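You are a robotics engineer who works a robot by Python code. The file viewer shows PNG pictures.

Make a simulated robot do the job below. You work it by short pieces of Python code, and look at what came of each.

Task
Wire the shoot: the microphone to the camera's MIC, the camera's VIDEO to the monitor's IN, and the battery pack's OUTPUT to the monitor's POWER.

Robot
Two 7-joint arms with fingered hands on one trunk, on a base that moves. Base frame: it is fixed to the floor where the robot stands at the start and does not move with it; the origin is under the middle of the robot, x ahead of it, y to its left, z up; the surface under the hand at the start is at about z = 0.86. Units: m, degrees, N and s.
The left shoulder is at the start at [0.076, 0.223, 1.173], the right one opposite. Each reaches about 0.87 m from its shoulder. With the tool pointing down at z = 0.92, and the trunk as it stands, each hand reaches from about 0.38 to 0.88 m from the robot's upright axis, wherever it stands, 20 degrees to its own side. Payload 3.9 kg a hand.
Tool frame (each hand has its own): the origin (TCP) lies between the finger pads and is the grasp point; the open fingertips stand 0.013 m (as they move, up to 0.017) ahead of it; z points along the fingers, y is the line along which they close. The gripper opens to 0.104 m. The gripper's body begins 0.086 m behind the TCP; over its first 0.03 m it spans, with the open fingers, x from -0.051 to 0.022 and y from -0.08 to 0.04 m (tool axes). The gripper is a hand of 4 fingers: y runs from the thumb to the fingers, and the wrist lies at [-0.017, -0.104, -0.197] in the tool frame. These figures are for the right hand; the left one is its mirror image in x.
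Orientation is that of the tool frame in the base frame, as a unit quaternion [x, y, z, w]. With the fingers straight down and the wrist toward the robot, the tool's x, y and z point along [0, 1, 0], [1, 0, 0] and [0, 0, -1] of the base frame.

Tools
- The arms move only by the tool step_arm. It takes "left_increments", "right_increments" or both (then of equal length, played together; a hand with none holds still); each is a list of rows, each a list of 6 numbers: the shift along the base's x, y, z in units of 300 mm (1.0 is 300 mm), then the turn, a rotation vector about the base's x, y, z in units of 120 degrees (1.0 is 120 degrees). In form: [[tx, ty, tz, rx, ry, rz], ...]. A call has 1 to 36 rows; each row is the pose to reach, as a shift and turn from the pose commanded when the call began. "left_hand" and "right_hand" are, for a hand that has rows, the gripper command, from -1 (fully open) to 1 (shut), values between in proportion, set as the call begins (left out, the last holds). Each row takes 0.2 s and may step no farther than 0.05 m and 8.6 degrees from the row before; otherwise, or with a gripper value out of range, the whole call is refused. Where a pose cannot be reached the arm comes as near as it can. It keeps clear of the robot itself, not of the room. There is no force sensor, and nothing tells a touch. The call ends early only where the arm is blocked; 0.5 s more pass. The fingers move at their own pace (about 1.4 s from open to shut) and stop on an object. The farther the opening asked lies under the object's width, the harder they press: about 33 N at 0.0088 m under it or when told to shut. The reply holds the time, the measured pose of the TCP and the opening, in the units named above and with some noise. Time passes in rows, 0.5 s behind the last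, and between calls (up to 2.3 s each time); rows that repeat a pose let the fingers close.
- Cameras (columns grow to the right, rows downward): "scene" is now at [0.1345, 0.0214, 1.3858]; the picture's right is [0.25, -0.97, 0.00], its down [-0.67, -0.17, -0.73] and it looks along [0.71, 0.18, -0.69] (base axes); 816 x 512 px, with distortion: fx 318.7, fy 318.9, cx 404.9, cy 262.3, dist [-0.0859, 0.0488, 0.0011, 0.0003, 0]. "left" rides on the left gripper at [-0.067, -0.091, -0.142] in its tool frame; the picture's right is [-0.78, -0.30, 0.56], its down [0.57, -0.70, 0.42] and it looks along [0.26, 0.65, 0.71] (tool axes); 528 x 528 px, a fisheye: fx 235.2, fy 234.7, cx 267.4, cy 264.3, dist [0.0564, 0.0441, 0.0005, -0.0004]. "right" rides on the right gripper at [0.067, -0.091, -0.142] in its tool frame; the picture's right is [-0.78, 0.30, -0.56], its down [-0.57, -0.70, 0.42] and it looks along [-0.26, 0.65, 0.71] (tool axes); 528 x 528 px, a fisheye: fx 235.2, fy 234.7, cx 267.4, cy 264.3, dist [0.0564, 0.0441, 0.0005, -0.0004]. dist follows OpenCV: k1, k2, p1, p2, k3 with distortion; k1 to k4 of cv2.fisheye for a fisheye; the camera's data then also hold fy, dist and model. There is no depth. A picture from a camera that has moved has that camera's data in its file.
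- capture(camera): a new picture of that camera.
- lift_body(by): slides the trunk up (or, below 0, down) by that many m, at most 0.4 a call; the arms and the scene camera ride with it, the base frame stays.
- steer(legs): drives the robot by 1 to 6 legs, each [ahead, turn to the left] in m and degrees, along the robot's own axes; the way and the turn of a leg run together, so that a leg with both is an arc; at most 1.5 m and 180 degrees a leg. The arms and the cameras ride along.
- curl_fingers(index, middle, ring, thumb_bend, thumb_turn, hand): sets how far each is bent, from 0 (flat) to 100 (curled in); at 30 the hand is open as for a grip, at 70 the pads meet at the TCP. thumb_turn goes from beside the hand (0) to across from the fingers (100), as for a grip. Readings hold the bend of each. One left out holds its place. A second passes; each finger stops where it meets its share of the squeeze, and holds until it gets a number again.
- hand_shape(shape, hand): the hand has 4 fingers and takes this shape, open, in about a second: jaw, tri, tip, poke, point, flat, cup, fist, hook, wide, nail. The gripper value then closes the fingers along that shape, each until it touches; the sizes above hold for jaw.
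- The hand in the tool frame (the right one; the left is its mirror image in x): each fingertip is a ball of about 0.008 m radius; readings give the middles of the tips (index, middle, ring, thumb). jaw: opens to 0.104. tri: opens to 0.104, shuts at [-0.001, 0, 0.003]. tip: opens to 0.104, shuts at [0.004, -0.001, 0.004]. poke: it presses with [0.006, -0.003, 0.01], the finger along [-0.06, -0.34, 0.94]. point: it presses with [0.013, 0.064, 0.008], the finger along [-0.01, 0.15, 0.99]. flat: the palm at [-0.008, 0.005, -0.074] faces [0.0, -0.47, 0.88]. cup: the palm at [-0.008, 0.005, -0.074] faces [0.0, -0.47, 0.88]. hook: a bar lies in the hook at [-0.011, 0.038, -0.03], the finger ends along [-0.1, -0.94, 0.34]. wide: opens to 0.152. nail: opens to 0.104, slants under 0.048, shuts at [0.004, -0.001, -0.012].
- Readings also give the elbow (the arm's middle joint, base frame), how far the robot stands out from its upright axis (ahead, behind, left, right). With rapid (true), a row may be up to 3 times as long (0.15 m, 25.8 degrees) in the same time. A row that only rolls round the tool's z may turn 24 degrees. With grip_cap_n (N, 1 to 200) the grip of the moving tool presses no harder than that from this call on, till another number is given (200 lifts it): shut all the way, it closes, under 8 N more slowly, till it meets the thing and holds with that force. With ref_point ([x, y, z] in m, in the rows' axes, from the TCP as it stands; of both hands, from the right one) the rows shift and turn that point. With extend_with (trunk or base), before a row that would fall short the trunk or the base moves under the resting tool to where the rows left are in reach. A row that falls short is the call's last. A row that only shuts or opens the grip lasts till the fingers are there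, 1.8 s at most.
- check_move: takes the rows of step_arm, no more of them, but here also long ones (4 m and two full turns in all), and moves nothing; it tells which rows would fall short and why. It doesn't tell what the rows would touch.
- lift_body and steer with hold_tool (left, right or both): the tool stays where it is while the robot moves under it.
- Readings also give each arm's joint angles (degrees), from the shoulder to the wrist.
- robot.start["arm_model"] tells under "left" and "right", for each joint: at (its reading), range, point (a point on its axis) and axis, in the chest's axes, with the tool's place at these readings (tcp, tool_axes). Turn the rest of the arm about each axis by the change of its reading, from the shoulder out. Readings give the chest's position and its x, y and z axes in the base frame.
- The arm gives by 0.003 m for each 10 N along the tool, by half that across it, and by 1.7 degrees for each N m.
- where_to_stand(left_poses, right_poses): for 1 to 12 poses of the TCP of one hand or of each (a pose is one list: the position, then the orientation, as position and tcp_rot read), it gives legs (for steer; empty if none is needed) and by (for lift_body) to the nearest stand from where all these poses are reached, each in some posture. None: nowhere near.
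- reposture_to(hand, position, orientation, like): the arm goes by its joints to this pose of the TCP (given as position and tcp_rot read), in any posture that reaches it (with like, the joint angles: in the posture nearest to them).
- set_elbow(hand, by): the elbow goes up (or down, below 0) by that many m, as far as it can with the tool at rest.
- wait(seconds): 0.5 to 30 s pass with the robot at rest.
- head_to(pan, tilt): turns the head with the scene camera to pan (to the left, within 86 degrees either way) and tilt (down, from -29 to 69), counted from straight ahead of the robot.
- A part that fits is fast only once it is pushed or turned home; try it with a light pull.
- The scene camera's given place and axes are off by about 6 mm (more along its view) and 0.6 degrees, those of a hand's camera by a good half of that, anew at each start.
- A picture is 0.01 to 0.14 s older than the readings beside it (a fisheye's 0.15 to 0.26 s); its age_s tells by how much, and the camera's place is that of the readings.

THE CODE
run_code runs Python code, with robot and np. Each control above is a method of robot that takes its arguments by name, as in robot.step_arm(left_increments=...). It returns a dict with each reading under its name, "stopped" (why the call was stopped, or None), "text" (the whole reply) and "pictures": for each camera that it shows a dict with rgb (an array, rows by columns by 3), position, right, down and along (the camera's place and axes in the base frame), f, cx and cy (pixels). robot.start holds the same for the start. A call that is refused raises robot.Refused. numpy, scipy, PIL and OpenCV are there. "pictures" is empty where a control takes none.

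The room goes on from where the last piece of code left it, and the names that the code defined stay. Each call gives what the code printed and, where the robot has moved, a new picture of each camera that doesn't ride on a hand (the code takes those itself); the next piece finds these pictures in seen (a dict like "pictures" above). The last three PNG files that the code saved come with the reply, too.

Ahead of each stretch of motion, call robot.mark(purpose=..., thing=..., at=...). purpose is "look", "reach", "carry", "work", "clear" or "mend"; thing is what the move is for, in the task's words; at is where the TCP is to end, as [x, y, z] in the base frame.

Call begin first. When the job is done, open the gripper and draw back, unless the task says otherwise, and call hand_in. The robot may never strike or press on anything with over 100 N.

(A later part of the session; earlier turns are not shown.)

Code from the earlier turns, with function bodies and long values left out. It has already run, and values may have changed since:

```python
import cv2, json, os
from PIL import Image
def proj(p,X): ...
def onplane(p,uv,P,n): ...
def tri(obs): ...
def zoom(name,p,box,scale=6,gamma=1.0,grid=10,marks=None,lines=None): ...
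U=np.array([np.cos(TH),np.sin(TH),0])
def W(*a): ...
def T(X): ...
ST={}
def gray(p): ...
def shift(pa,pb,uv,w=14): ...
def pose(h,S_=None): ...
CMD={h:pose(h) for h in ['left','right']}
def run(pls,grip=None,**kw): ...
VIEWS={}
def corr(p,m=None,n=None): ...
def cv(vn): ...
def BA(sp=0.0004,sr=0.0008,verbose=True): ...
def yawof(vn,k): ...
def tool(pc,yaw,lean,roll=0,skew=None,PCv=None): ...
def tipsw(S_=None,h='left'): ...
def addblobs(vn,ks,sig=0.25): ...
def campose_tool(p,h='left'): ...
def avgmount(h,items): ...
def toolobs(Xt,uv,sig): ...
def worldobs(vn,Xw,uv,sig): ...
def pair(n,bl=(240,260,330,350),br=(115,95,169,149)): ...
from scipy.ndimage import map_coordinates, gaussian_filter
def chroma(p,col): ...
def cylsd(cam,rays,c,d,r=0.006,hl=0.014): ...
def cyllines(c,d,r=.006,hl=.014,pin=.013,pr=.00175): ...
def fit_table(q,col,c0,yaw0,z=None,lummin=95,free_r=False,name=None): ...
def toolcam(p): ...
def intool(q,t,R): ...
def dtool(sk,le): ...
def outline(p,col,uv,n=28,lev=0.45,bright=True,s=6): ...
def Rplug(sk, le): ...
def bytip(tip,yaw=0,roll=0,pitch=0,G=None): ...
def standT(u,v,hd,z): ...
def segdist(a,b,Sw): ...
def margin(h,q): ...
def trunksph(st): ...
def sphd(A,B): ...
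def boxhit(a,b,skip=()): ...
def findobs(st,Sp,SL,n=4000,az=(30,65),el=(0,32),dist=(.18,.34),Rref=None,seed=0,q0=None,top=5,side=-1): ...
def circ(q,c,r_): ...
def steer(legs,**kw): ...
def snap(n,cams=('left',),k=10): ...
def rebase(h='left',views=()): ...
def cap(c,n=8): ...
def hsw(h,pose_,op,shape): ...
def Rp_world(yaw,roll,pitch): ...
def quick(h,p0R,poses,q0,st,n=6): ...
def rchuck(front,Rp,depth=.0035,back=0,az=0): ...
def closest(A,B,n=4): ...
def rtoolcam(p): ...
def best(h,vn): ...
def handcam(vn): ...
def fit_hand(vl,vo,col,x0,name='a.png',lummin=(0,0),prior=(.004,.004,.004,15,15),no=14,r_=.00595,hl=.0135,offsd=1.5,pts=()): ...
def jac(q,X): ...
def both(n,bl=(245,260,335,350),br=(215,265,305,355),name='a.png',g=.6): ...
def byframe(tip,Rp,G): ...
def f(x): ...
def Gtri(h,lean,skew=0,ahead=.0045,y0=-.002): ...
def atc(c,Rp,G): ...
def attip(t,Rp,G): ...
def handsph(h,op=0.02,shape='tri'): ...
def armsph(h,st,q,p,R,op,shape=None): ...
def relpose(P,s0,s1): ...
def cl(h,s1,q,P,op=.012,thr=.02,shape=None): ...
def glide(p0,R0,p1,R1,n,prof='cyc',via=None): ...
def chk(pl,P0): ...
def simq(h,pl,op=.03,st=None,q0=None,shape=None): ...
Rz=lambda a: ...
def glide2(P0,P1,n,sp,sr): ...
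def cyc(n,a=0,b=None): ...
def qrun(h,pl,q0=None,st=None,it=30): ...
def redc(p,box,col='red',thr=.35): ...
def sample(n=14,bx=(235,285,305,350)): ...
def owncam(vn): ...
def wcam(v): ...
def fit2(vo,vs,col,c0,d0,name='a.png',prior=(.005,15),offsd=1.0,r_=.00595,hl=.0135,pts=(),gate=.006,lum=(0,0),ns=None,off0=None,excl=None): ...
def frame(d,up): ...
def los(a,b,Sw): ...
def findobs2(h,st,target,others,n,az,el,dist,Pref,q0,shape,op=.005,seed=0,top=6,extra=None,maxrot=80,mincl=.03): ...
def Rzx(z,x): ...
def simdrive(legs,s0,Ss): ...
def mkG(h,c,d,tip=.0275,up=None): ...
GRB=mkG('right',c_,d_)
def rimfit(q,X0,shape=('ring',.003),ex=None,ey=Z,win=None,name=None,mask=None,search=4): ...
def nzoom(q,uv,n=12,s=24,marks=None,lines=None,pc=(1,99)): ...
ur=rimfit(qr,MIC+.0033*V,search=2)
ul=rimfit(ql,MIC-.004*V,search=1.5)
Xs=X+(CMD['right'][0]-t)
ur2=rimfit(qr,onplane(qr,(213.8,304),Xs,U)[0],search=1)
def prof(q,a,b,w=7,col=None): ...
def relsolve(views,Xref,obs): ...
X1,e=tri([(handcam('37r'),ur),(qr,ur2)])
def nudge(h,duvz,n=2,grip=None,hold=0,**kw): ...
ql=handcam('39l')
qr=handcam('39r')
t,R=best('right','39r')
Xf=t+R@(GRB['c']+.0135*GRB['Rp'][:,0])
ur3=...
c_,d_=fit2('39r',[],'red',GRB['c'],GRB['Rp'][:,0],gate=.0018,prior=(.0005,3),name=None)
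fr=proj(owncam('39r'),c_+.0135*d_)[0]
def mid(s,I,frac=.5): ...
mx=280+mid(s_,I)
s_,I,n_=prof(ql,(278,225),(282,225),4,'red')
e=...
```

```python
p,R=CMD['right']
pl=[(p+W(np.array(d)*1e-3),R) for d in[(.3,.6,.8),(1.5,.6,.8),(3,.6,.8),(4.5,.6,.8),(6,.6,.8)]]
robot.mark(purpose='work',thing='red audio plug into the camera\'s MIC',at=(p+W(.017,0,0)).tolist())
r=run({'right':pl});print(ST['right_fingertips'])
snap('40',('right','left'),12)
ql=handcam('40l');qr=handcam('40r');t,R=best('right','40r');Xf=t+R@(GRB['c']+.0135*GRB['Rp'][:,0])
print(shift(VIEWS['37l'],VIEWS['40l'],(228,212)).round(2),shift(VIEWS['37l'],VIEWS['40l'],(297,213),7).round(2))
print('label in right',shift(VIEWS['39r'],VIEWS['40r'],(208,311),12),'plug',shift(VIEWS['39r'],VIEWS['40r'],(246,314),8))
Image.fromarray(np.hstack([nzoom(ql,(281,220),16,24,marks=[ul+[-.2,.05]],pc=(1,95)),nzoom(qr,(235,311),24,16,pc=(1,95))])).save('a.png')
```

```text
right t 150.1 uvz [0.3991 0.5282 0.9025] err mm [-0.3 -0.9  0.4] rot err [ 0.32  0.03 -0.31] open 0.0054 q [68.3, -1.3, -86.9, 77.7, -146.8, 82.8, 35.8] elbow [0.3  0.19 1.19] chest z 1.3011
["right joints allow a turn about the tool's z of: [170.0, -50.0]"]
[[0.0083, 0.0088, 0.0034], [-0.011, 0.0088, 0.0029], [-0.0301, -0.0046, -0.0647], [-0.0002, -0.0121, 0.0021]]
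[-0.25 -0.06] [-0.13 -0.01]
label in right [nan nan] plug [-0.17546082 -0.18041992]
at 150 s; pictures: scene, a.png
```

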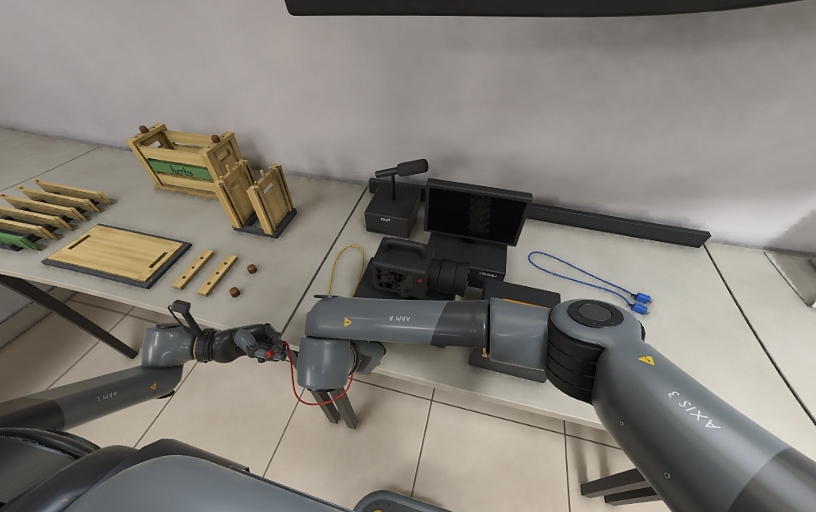

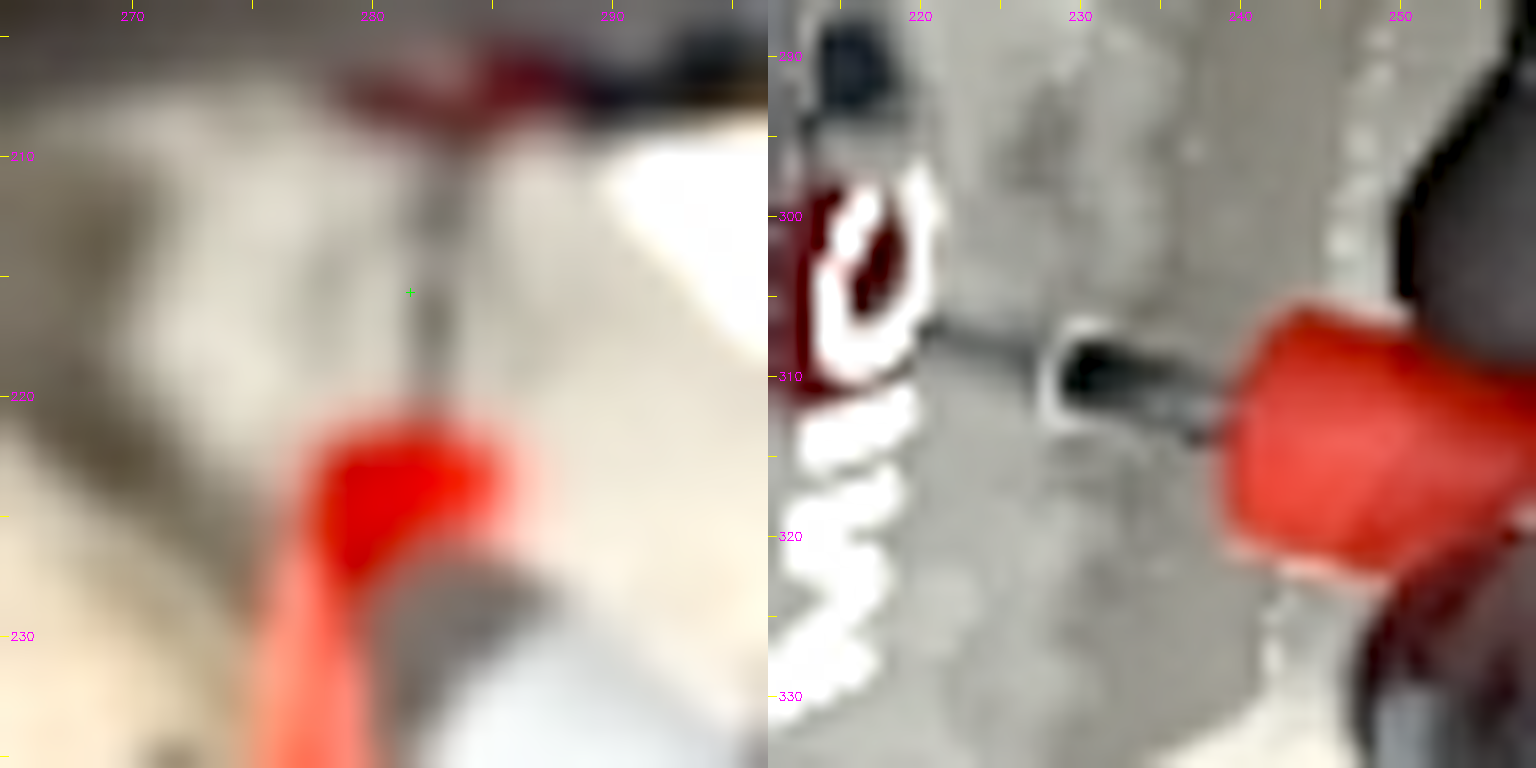

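```python
r=nudge('right',(12.5,0,0),n=6,hold=1);print(ST['right_fingertips'])
def look(n,cl,cr,k=12,nl=16,nr=24):
    snap(n,('right','left'),k)
    Image.fromarray(np.hstack([nzoom(VIEWS[n+'l'],cl,nl,768//(2*nl),pc=(1,95)),nzoom(VIEWS[n+'r'],cr,nr,768//(2*nr),pc=(1,95))])).save('a.png')
look('41',(281,218),(243,312))
print(shift(VIEWS['37l'],VIEWS['41l'],(228,212)).round(2),shift(VIEWS['37l'],VIEWS['41l'],(297,213),7).round(2),shift(VIEWS['37l'],VIEWS['41l'],(262,130),10).round(2))
print('plug',shift(VIEWS['39r'],VIEWS['41r'],(249,316),6))
```

```text
right t 151.7 uvz [0.4056 0.5296 0.9025] err mm [-6.3  0.4  0.4] rot err [ 0.25  0.22 -0.12] open 0.0054 q [68.5, -1.0, -86.5, 76.7, -146.3, 81.8, 34.7] elbow [0.3  0.19 1.19] chest z 1.3019
["right joints allow a turn about the tool's z of: [170.0, -50.0]"]
[[0.0083, 0.0088, 0.0034], [-0.011, 0.0088, 0.0029], [-0.0301, -0.0046, -0.0647], [-0.0002, -0.0121, 0.0021]]
[-0.54 -0.74] [-0.33 -0.18] [-0.39  0.16]
plug [0.77568054 0.16714478]
at 152 s; pictures: scene, a.png
```

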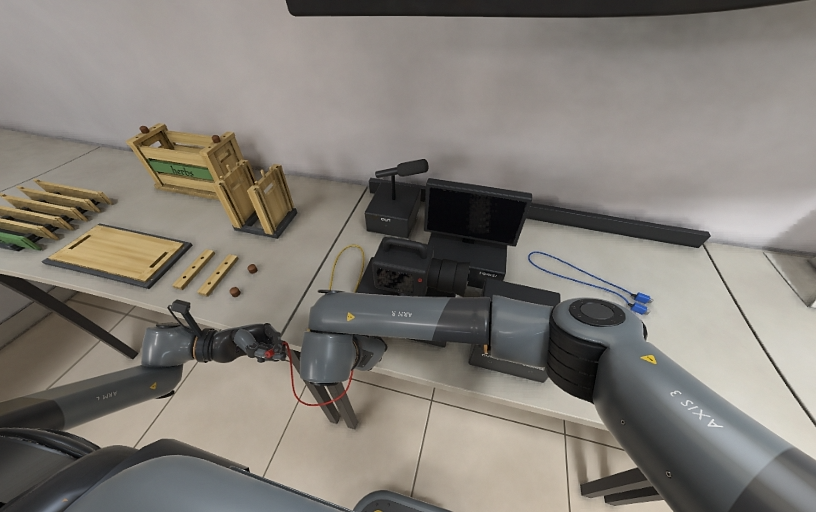

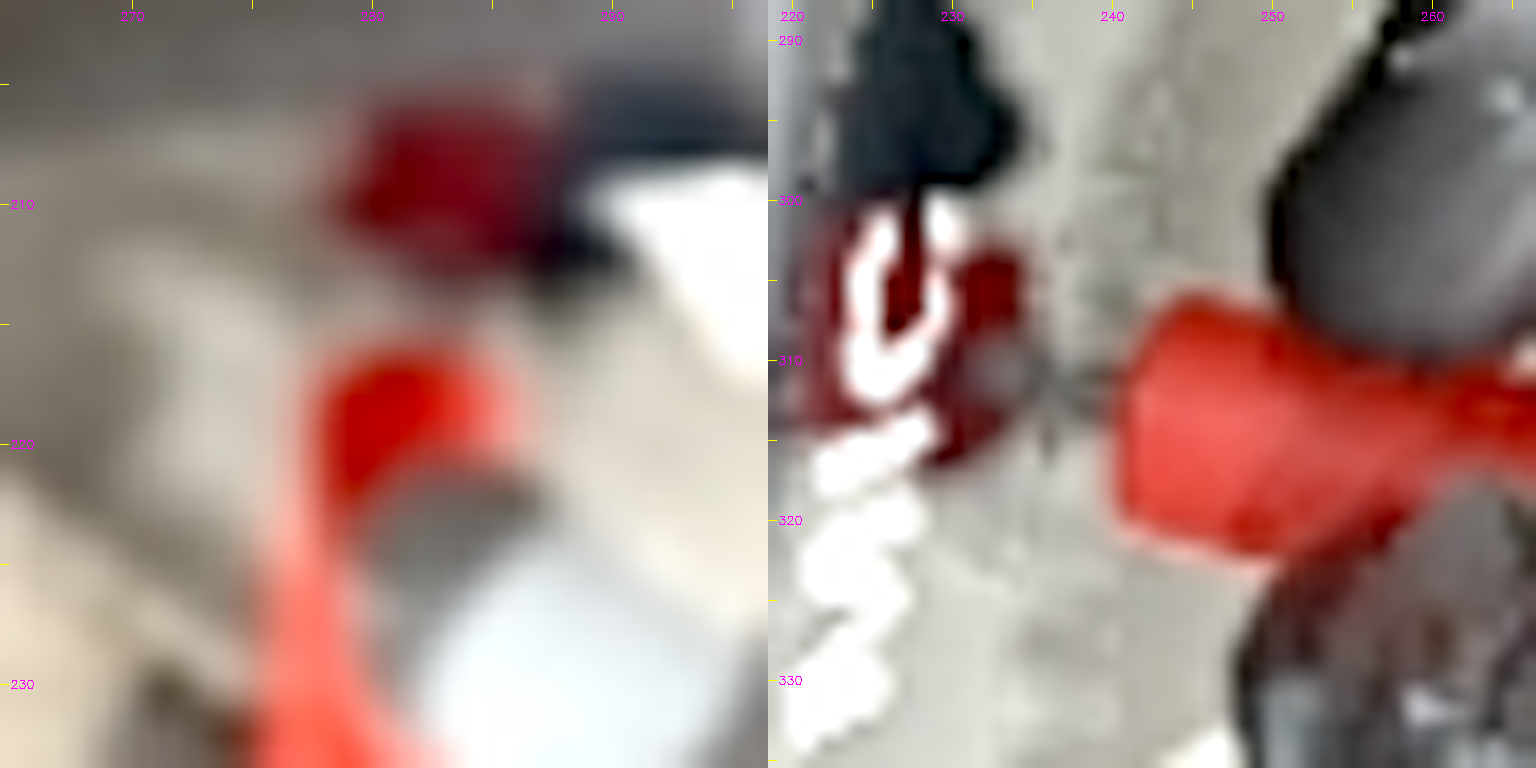

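```python
def force(h,vn,v0):
    t,R=[(pose(h,VIEWS[vn]['ST'])[i]) for i in(0,1)];k=campose_tool(VIEWS[vn],h);e=(t+k[0])/2-VIEWS[vn]['CMD'][h][0]
    e0=np.mean([(pose(h,VIEWS[v]['ST'])[0]+campose_tool(VIEWS[v],h)[0])/2-VIEWS[v]['CMD'][h][0] for v in v0],0)
    d=(e-e0)*1e3;z=R[:,2];F=d/.15-(1/.15-1/.3)*(z@d)*z
    print('reading',T(t-VIEWS[vn]['CMD'][h][0]).round(4),'cam',T(k[0]-VIEWS[vn]['CMD'][h][0]).round(4),'base',T(e0).round(4),'give mm',T(d).round(1),'F',T(F).round(0),'tool z',T(z).round(2))
force('right','41r',['38r','39r','40r']);force('right','40r',['38r','39r'])
for v in['38','39','40','41']: print(v,VIEWS[v+'r']['ST']['chest position'],VIEWS[v+'r']['ST']['chest axes'][0],VIEWS[v+'r']['ST']['robot x, y, heading'],VIEWS[v+'r']['ST']['right_joint angles'])
A=zoom(None,VIEWS['40r'],(205,280,295,345),9,.55);B=zoom(None,VIEWS['41r'],(205,280,295,345),9,.55)
Image.fromarray(np.hstack([A,B])).save('a.png')
A=zoom(None,VIEWS['40l'],(250,195,320,265),11,.55);B=zoom(None,VIEWS['41l'],(250,195,320,265),11,.55)
Image.fromarray(np.hstack([A,B])).save('b.png')
```

```text
reading [-0.0063  0.0004  0.0004] cam [-0.006  -0.0002  0.0018] base [ 0.0003 -0.0008  0.0003] give mm [-6.5  0.9  0.8] F [-34.  14.  -2.] tool z [ 0.65  0.54 -0.53]
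reading [-0.0003 -0.0009  0.0004] cam [-0.0004 -0.0012  0.001 ] base [ 0.0006 -0.0007  0.    ] give mm [-1.  -0.4  0.7] F [-4. -0.  2.] tool z [ 0.66  0.53 -0.53]
38 [0.0482, 0.3197, 1.3011] [0.9673, -0.2537, -0.0002] [0.0484, 0.3206, -14.9] [68.0, -1.6, -87.4, 79.6, -147.2, 84.5, 37.5]
39 [0.0481, 0.3196, 1.3011] [0.9672, -0.2539, -0.0001] [0.0484, 0.3206, -14.9] [68.0, -1.4, -87.3, 78.4, -147.1, 83.3, 36.5]
40 [0.0477, 0.3196, 1.3011] [0.9673, -0.2538, 0.0001] [0.0484, 0.3206, -14.9] [68.3, -1.3, -86.9, 77.7, -146.8, 82.8, 35.8]
41 [0.0471, 0.3193, 1.3019] [0.9673, -0.2536, 0.0014] [0.0484, 0.3206, -14.9] [68.5, -1.0, -86.5, 76.7, -146.3, 81.8, 34.7]
at 152 s; pictures: a.png, b.png
```

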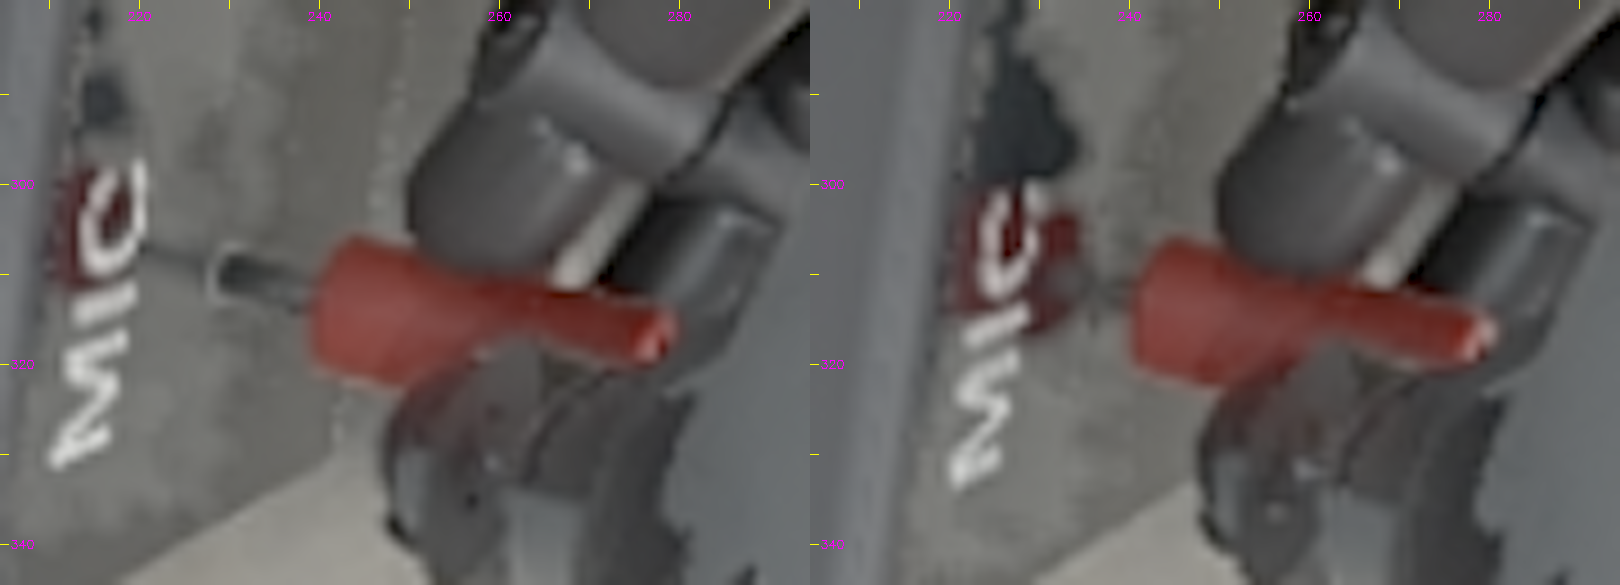

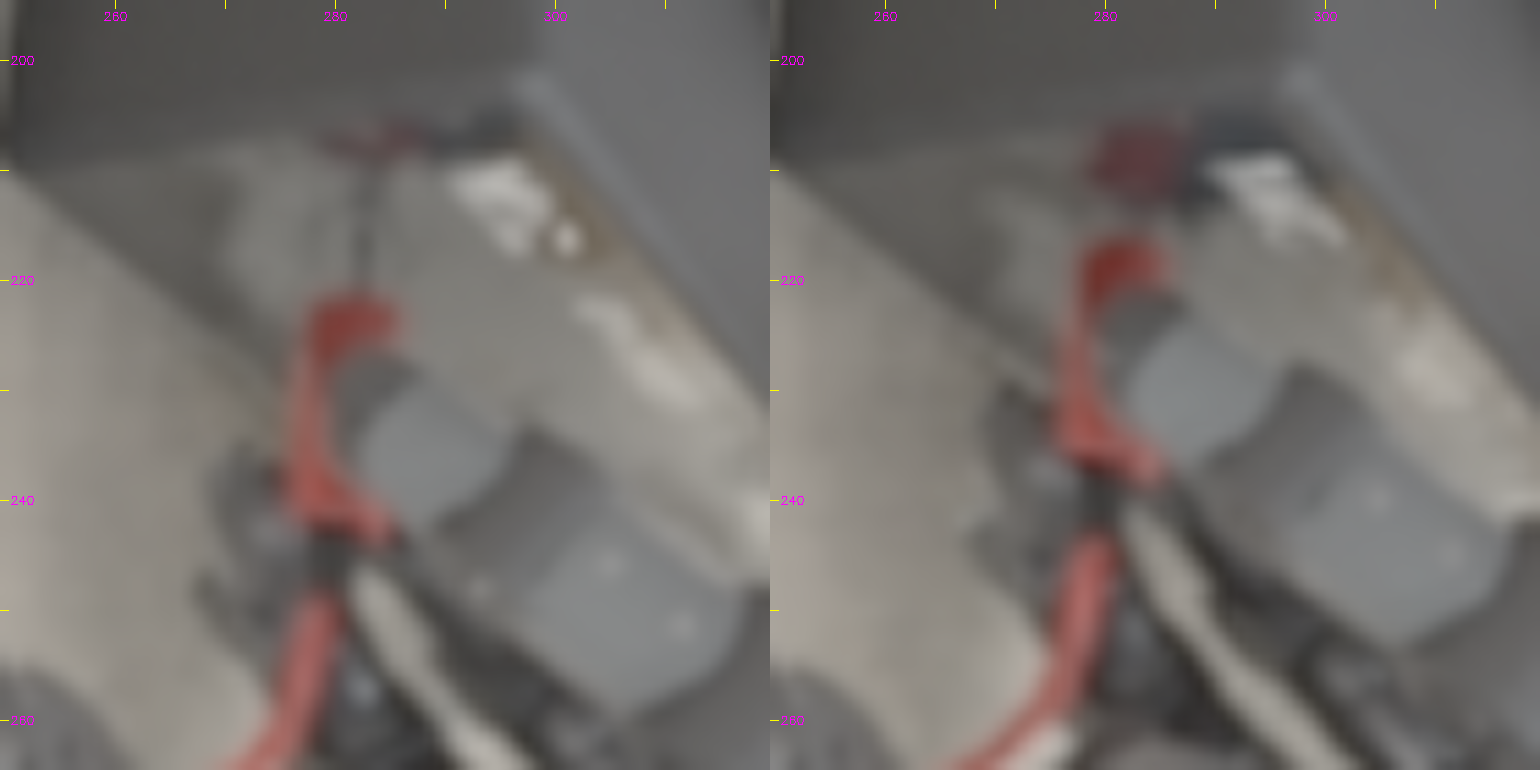

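```python
r=nudge('right',(0.5,2.2,-.6),n=3,hold=1);print(ST['right_fingertips'],ST['chest position'])
snap('42',('right','left'),12);force('right','42r',['38r','39r'])
def cmp2(a,b,br=(205,280,295,345),bl=(250,195,320,265)):
    A=zoom(None,VIEWS[a+'r'],br,9,.55);B=zoom(None,VIEWS[b+'r'],br,9,.55);Image.fromarray(np.hstack([A,B])).save('a.png')
    A=zoom(None,VIEWS[a+'l'],bl,9,.55);B=zoom(None,VIEWS[b+'l'],bl,9,.55);Image.fromarray(np.hstack([A,B])).save('b.png')
cmp2('41','42')
```

```text
right t 152.6 uvz [0.4065 0.529  0.9034] err mm [-5.9 -2.4  1.9] rot err [ 0.13  0.19 -0.27] open 0.005 q [68.5, -1.4, -86.5, 76.0, -146.2, 81.7, 34.5] elbow [0.3  0.19 1.19] chest z 1.3019
["right joints allow a turn about the tool's z of: [170.0, -50.0]"]
[[0.0083, 0.0088, 0.0034], [-0.011, 0.0094, 0.0044], [-0.03, -0.0036, -0.0643], [-0.0006, -0.0112, 0.0021]] [0.0466, 0.3189, 1.3019]
reading [-0.0059 -0.0024  0.0019] cam [-0.0056 -0.0021 -0.0001] base [ 0.0006 -0.0007  0.    ] give mm [-6.4 -1.6  0.9] F [-31.  -1.  -4.] tool z [ 0.66  0.53 -0.54]
at 153 s; pictures: scene, a.png, b.png
```

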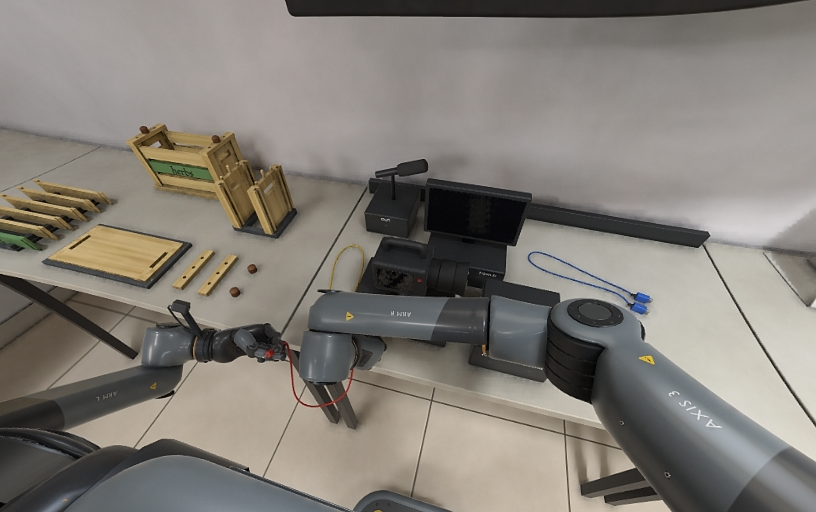

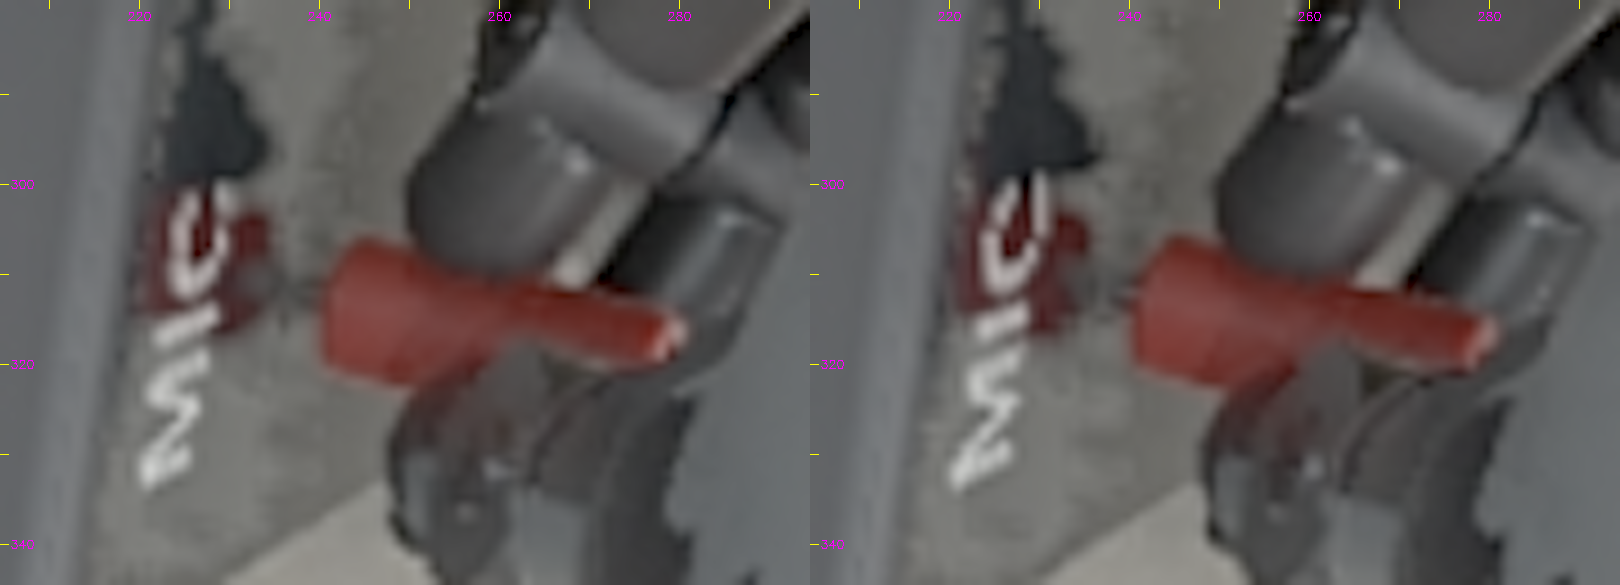

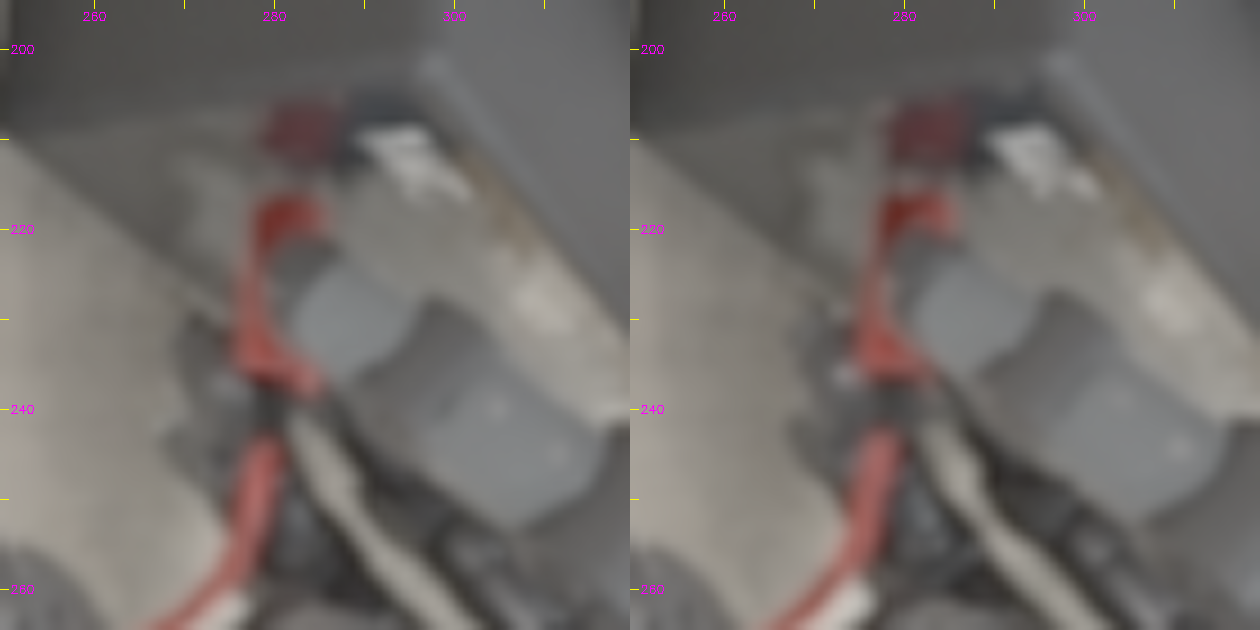

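```python
r=nudge('right',(3,.7,-.7),n=3,hold=1,grip=1,grip_cap_n=30);print(ST['right_fingertips'],ST['chest position'])
snap('43',('right','left'),12);force('right','43r',['38r','39r']);cmp2('42','43')
```

```text
right t 153.5 uvz [0.4086 0.5286 0.902 ] err mm [-6.8 -3.5  1.2] rot err [ 0.28  0.16 -0.25] open 0.0039 q [68.5, -1.3, -86.4, 75.7, -146.3, 81.5, 34.3] elbow [0.31 0.19 1.19] chest z 1.3021
["right joints allow a turn about the tool's z of: [170.0, -50.0]"]
[[0.0083, 0.0088, 0.0034], [-0.0111, 0.008, 0.0041], [-0.03, -0.0036, -0.0643], [-0.0009, -0.0113, 0.0022]] [0.0466, 0.3187, 1.3021]
reading [-0.0068 -0.0035  0.0012] cam [-0.0064 -0.0013  0.0026] base [ 0.0006 -0.0007  0.    ] give mm [-7.2 -1.7  1.9] F [-34.   0.   1.] tool z [ 0.66  0.53 -0.53]
at 154 s; pictures: scene, a.png, b.png
```

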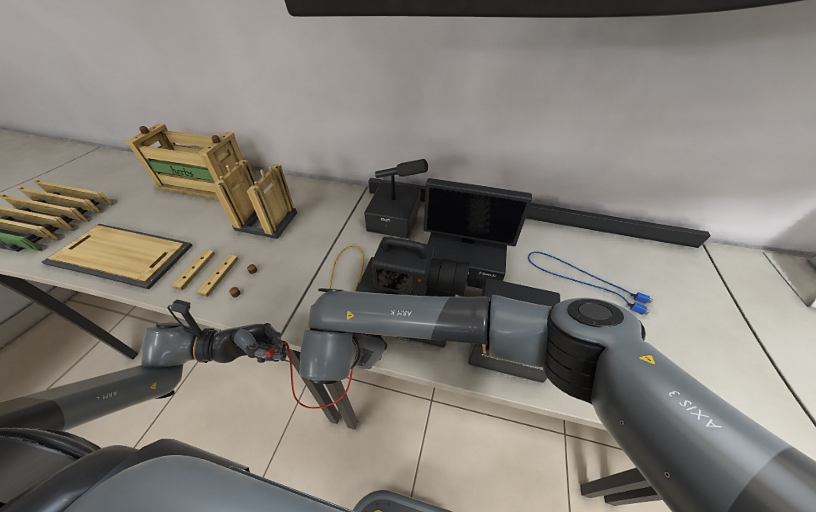

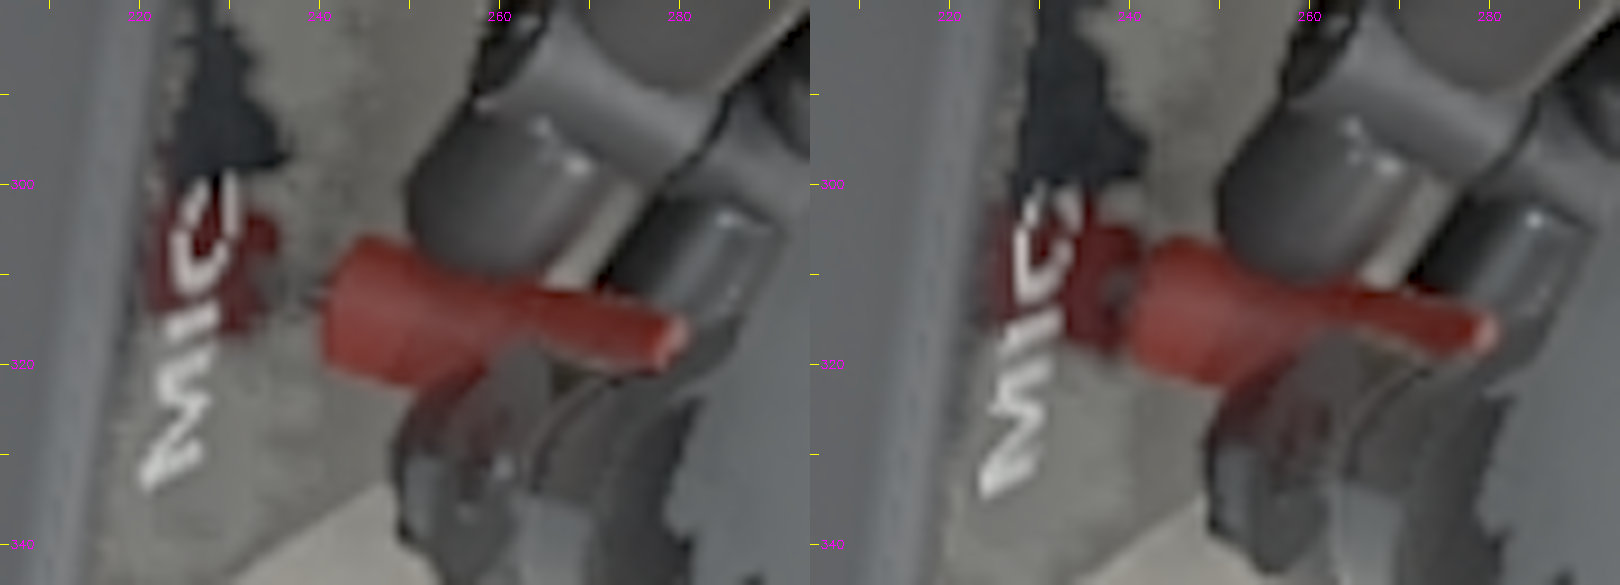

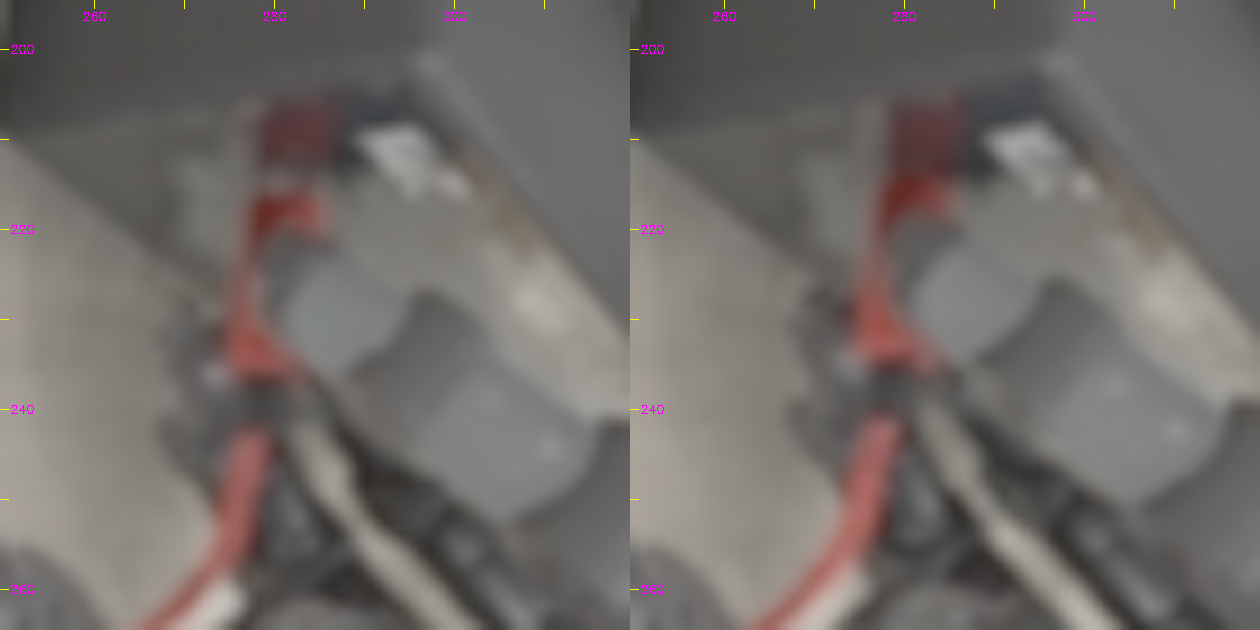

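```python
r=nudge('right',(3,.4,-.4),n=2,hold=1);print(ST['right_fingertips'],ST['chest position'])
snap('44',('right','left'),12);force('right','44r',['38r','39r']);cmp2('43','44')
```

```text
right t 154.2 uvz [0.4091 0.5301 0.902 ] err mm [-9.3 -2.4  1.6] rot err [ 0.28  0.16 -0.25] open 0.0039 q [68.6, -1.4, -86.4, 75.3, -146.2, 81.2, 34.1] elbow [0.3  0.19 1.19] chest z 1.3023
["right joints allow a turn about the tool's z of: [170.0, -50.0]"]
[[0.0083, 0.0088, 0.0034], [-0.0111, 0.008, 0.0041], [-0.03, -0.0036, -0.0643], [-0.0009, -0.0113, 0.0022]] [0.0459, 0.3187, 1.3023]
reading [-0.0093 -0.0024  0.0016] cam [-0.0069 -0.0024  0.0012] base [ 0.0006 -0.0007  0.    ] give mm [-8.8 -1.7  1.4] F [-42.   2.  -4.] tool z [ 0.66  0.53 -0.53]
at 154 s; pictures: scene, a.png, b.png
```

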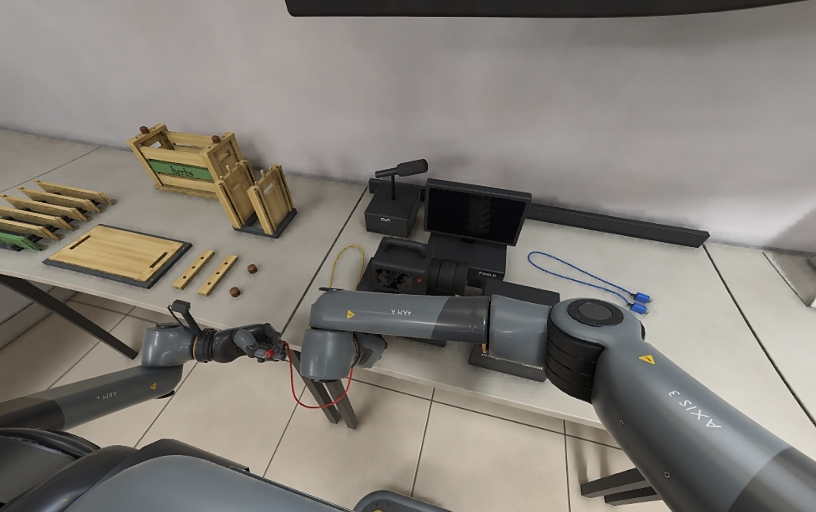

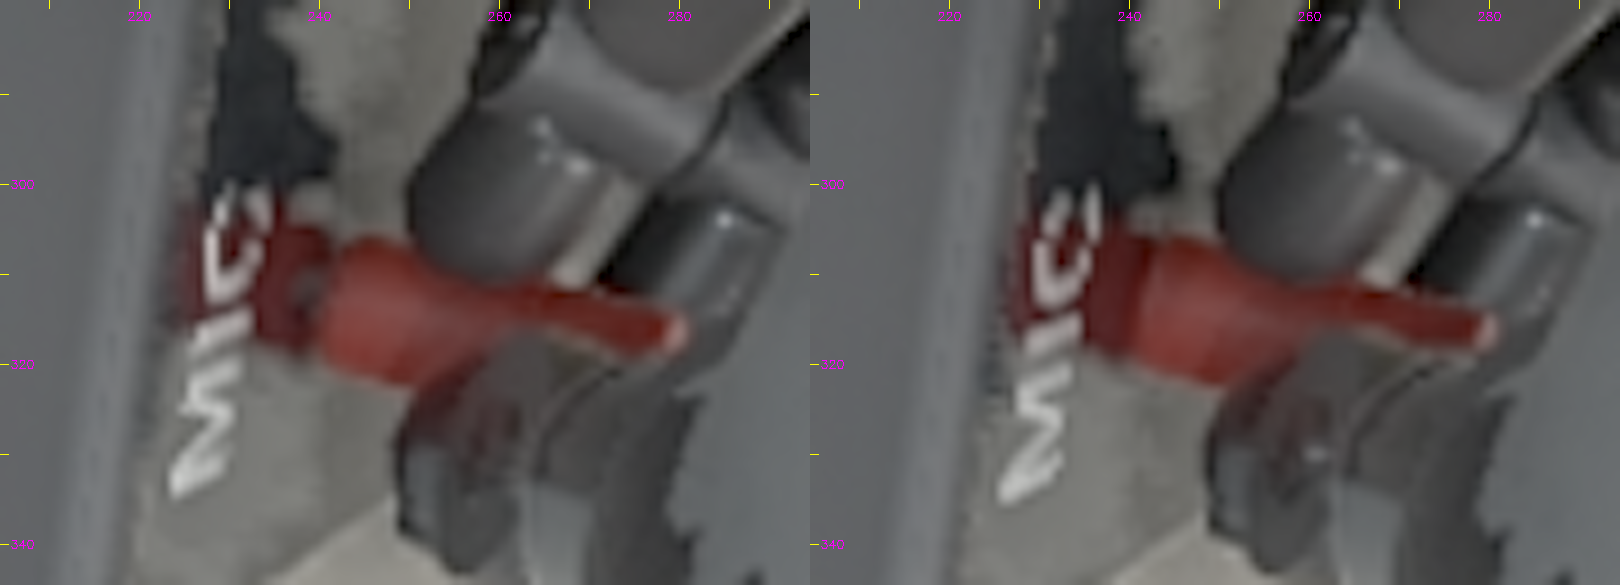

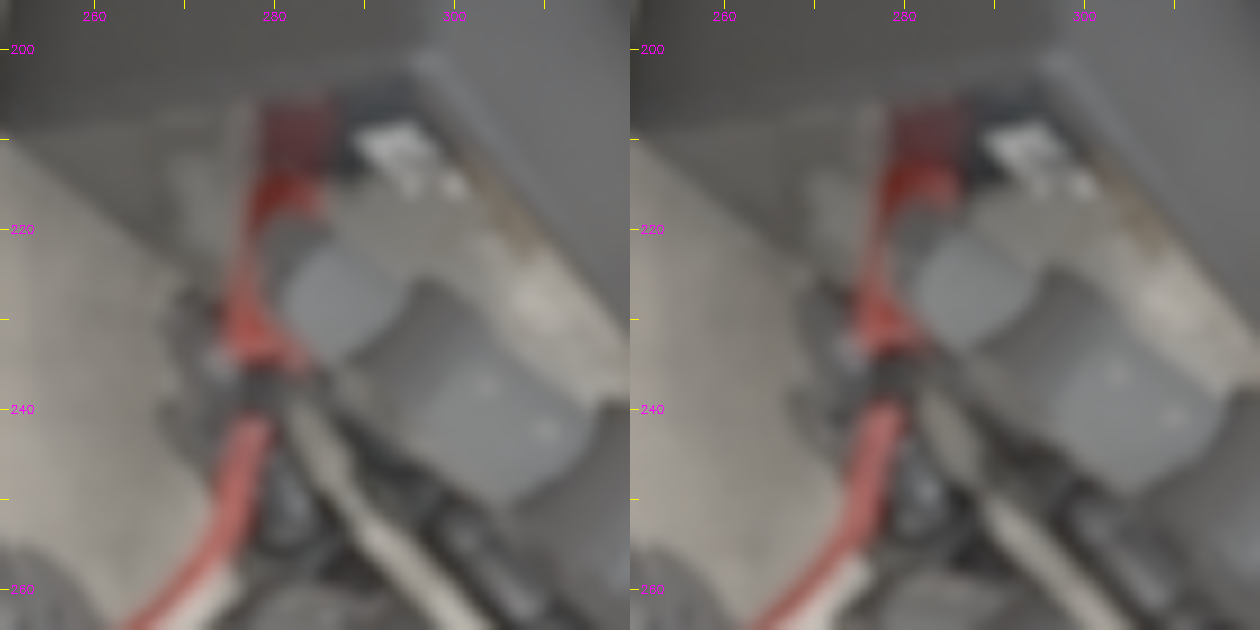

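```python
r=nudge('right',(-10.6,-2.1,1.8),n=3,hold=1);print(ST['right_fingertips'],ST['chest position'])
snap('45',('right','left'),12);force('right','45r',['38r','39r']);cmp2('44','45')
```

```text
right t 155.1 uvz [0.4092 0.5297 0.9023] err mm [ 1.5 -0.7  0.1] rot err [ 0.22 -0.07 -0.39] open 0.0033 q [68.7, -1.2, -86.6, 76.3, -146.5, 82.0, 34.9] elbow [0.3  0.19 1.19] chest z 1.3024
["right joints allow a turn about the tool's z of: [170.0, -50.0]"]
[[0.0083, 0.0088, 0.0034], [-0.0111, 0.008, 0.0041], [-0.03, -0.0036, -0.0643], [0.0011, -0.0109, 0.0018]] [0.0489, 0.3187, 1.3024]
reading [ 0.0015 -0.0007  0.0001] cam [ 0.0014 -0.002   0.001 ] base [ 0.0006 -0.0007  0.    ] give mm [ 0.8 -0.6  0.5] F [ 5. -4.  3.] tool z [ 0.66  0.53 -0.53]
at 155 s; pictures: scene, a.png, b.png
```

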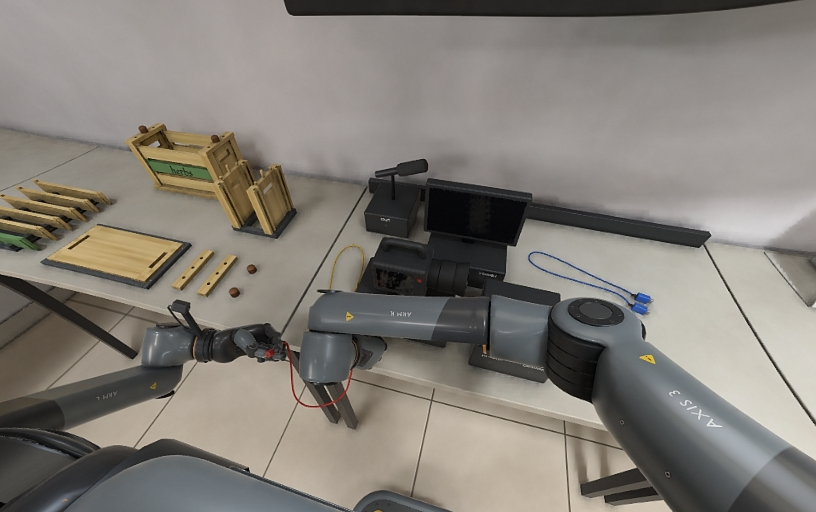

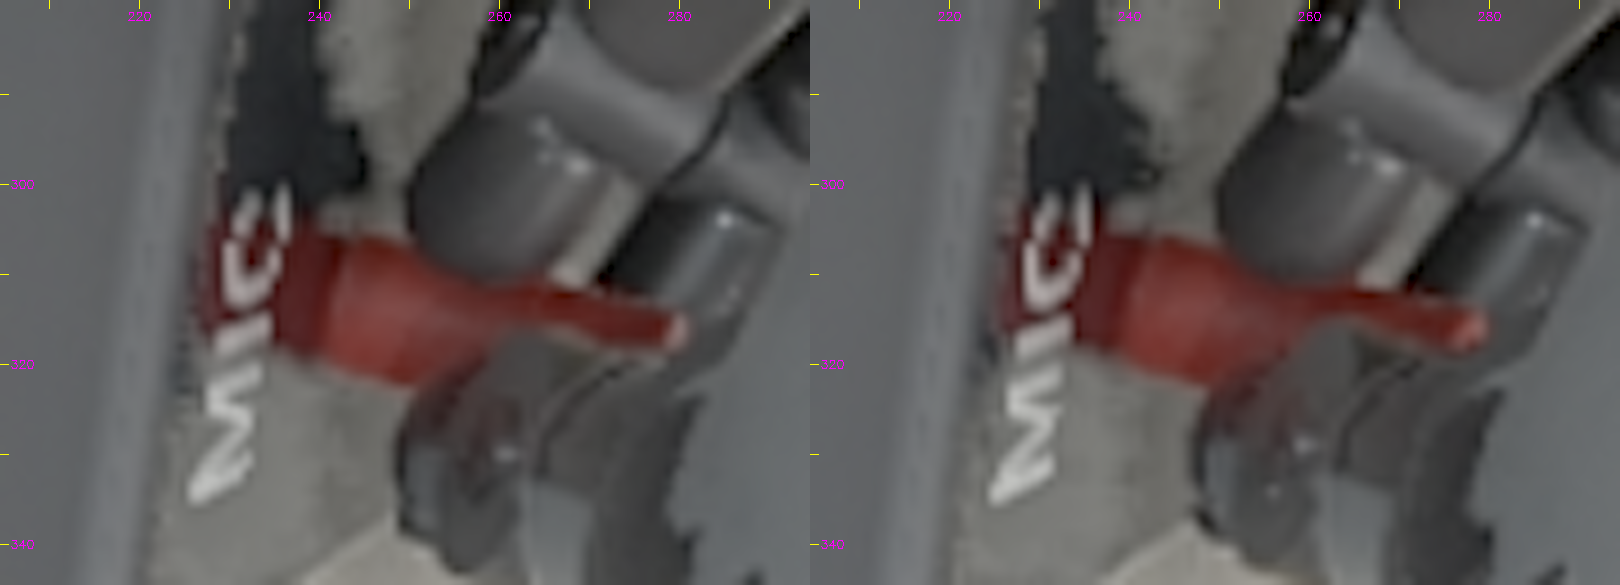

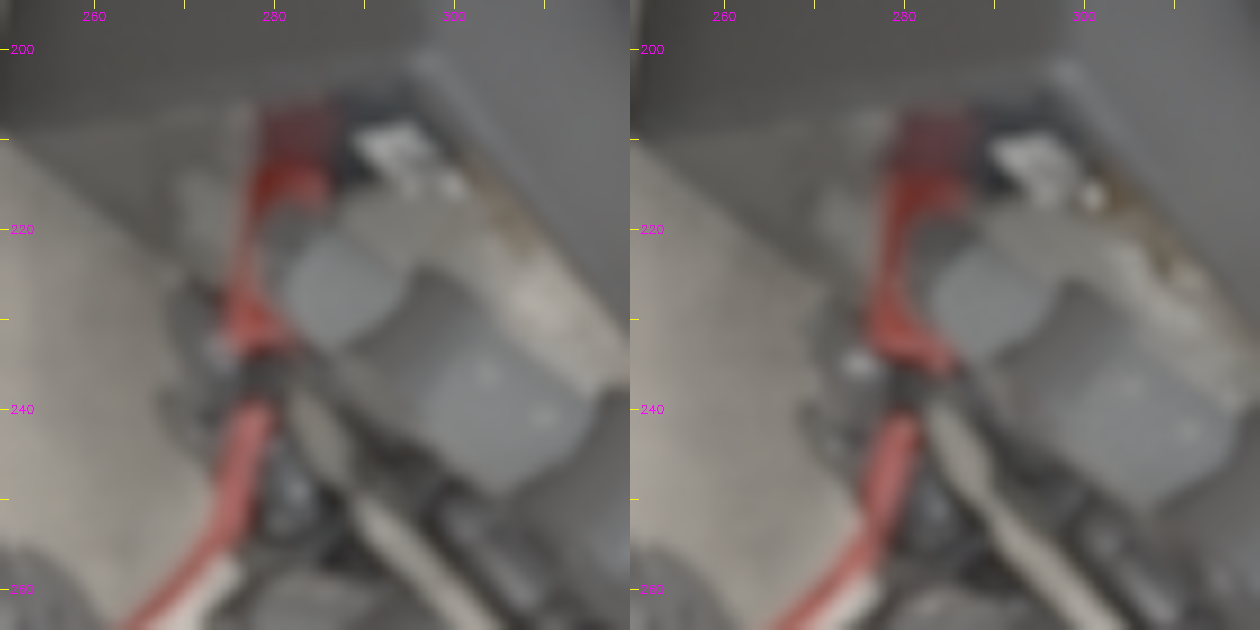

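```python
GA=mkG('left',(0.002,-0.015,-0.006),dtool(83,12))
c_,d_=GA['c'],GA['Rp'][:,0]
VIEWS['33l']=VIEWS['30l']
t,R=best('left','37l')
for v in['37r']:
    q=intool(handcam(v),t,R);print(v,q['position'].round(3),proj(q,c_).round(1),proj(q,c_+.0275*d_).round(1))
t2,R2=best('left','30l');q=intool(corr(VIEWS['33s']),t2,R2);print(q['position'].round(3),proj(q,c_).round(1),proj(q,c_+.0275*d_).round(1))
A=zoom(None,VIEWS['37r'],(200,435,320,528),8,.55);B=zoom(None,VIEWS['33s'],(195,35,315,128),6,.55)
A=cv2.resize(A,(B.shape[1],B.shape[0]),interpolation=cv2.INTER_AREA)
Image.fromarray(np.hstack([A,B])).save('b.png')
cA,dA=fit2('30l',['33s'],'red',c_,d_,gate=.004,offsd=2.,prior=(.004,10))
```

```text
37r [-0.121 -0.033  0.169] [[283.6 486.1]] [[307.3 516.5]]
[-0.142 -0.2    0.22 ] [[279.5  86.4]] [[270.1 107.4]]
c [ 0.0031 -0.0141 -0.0033] d [-0.167 -0.985 -0.051] off [ 5.9 -0.5] | world c [0.2639 0.2135 1.4073] d [-0.954  0.094 -0.285]
at 155 s; pictures: b.png, a.png
```

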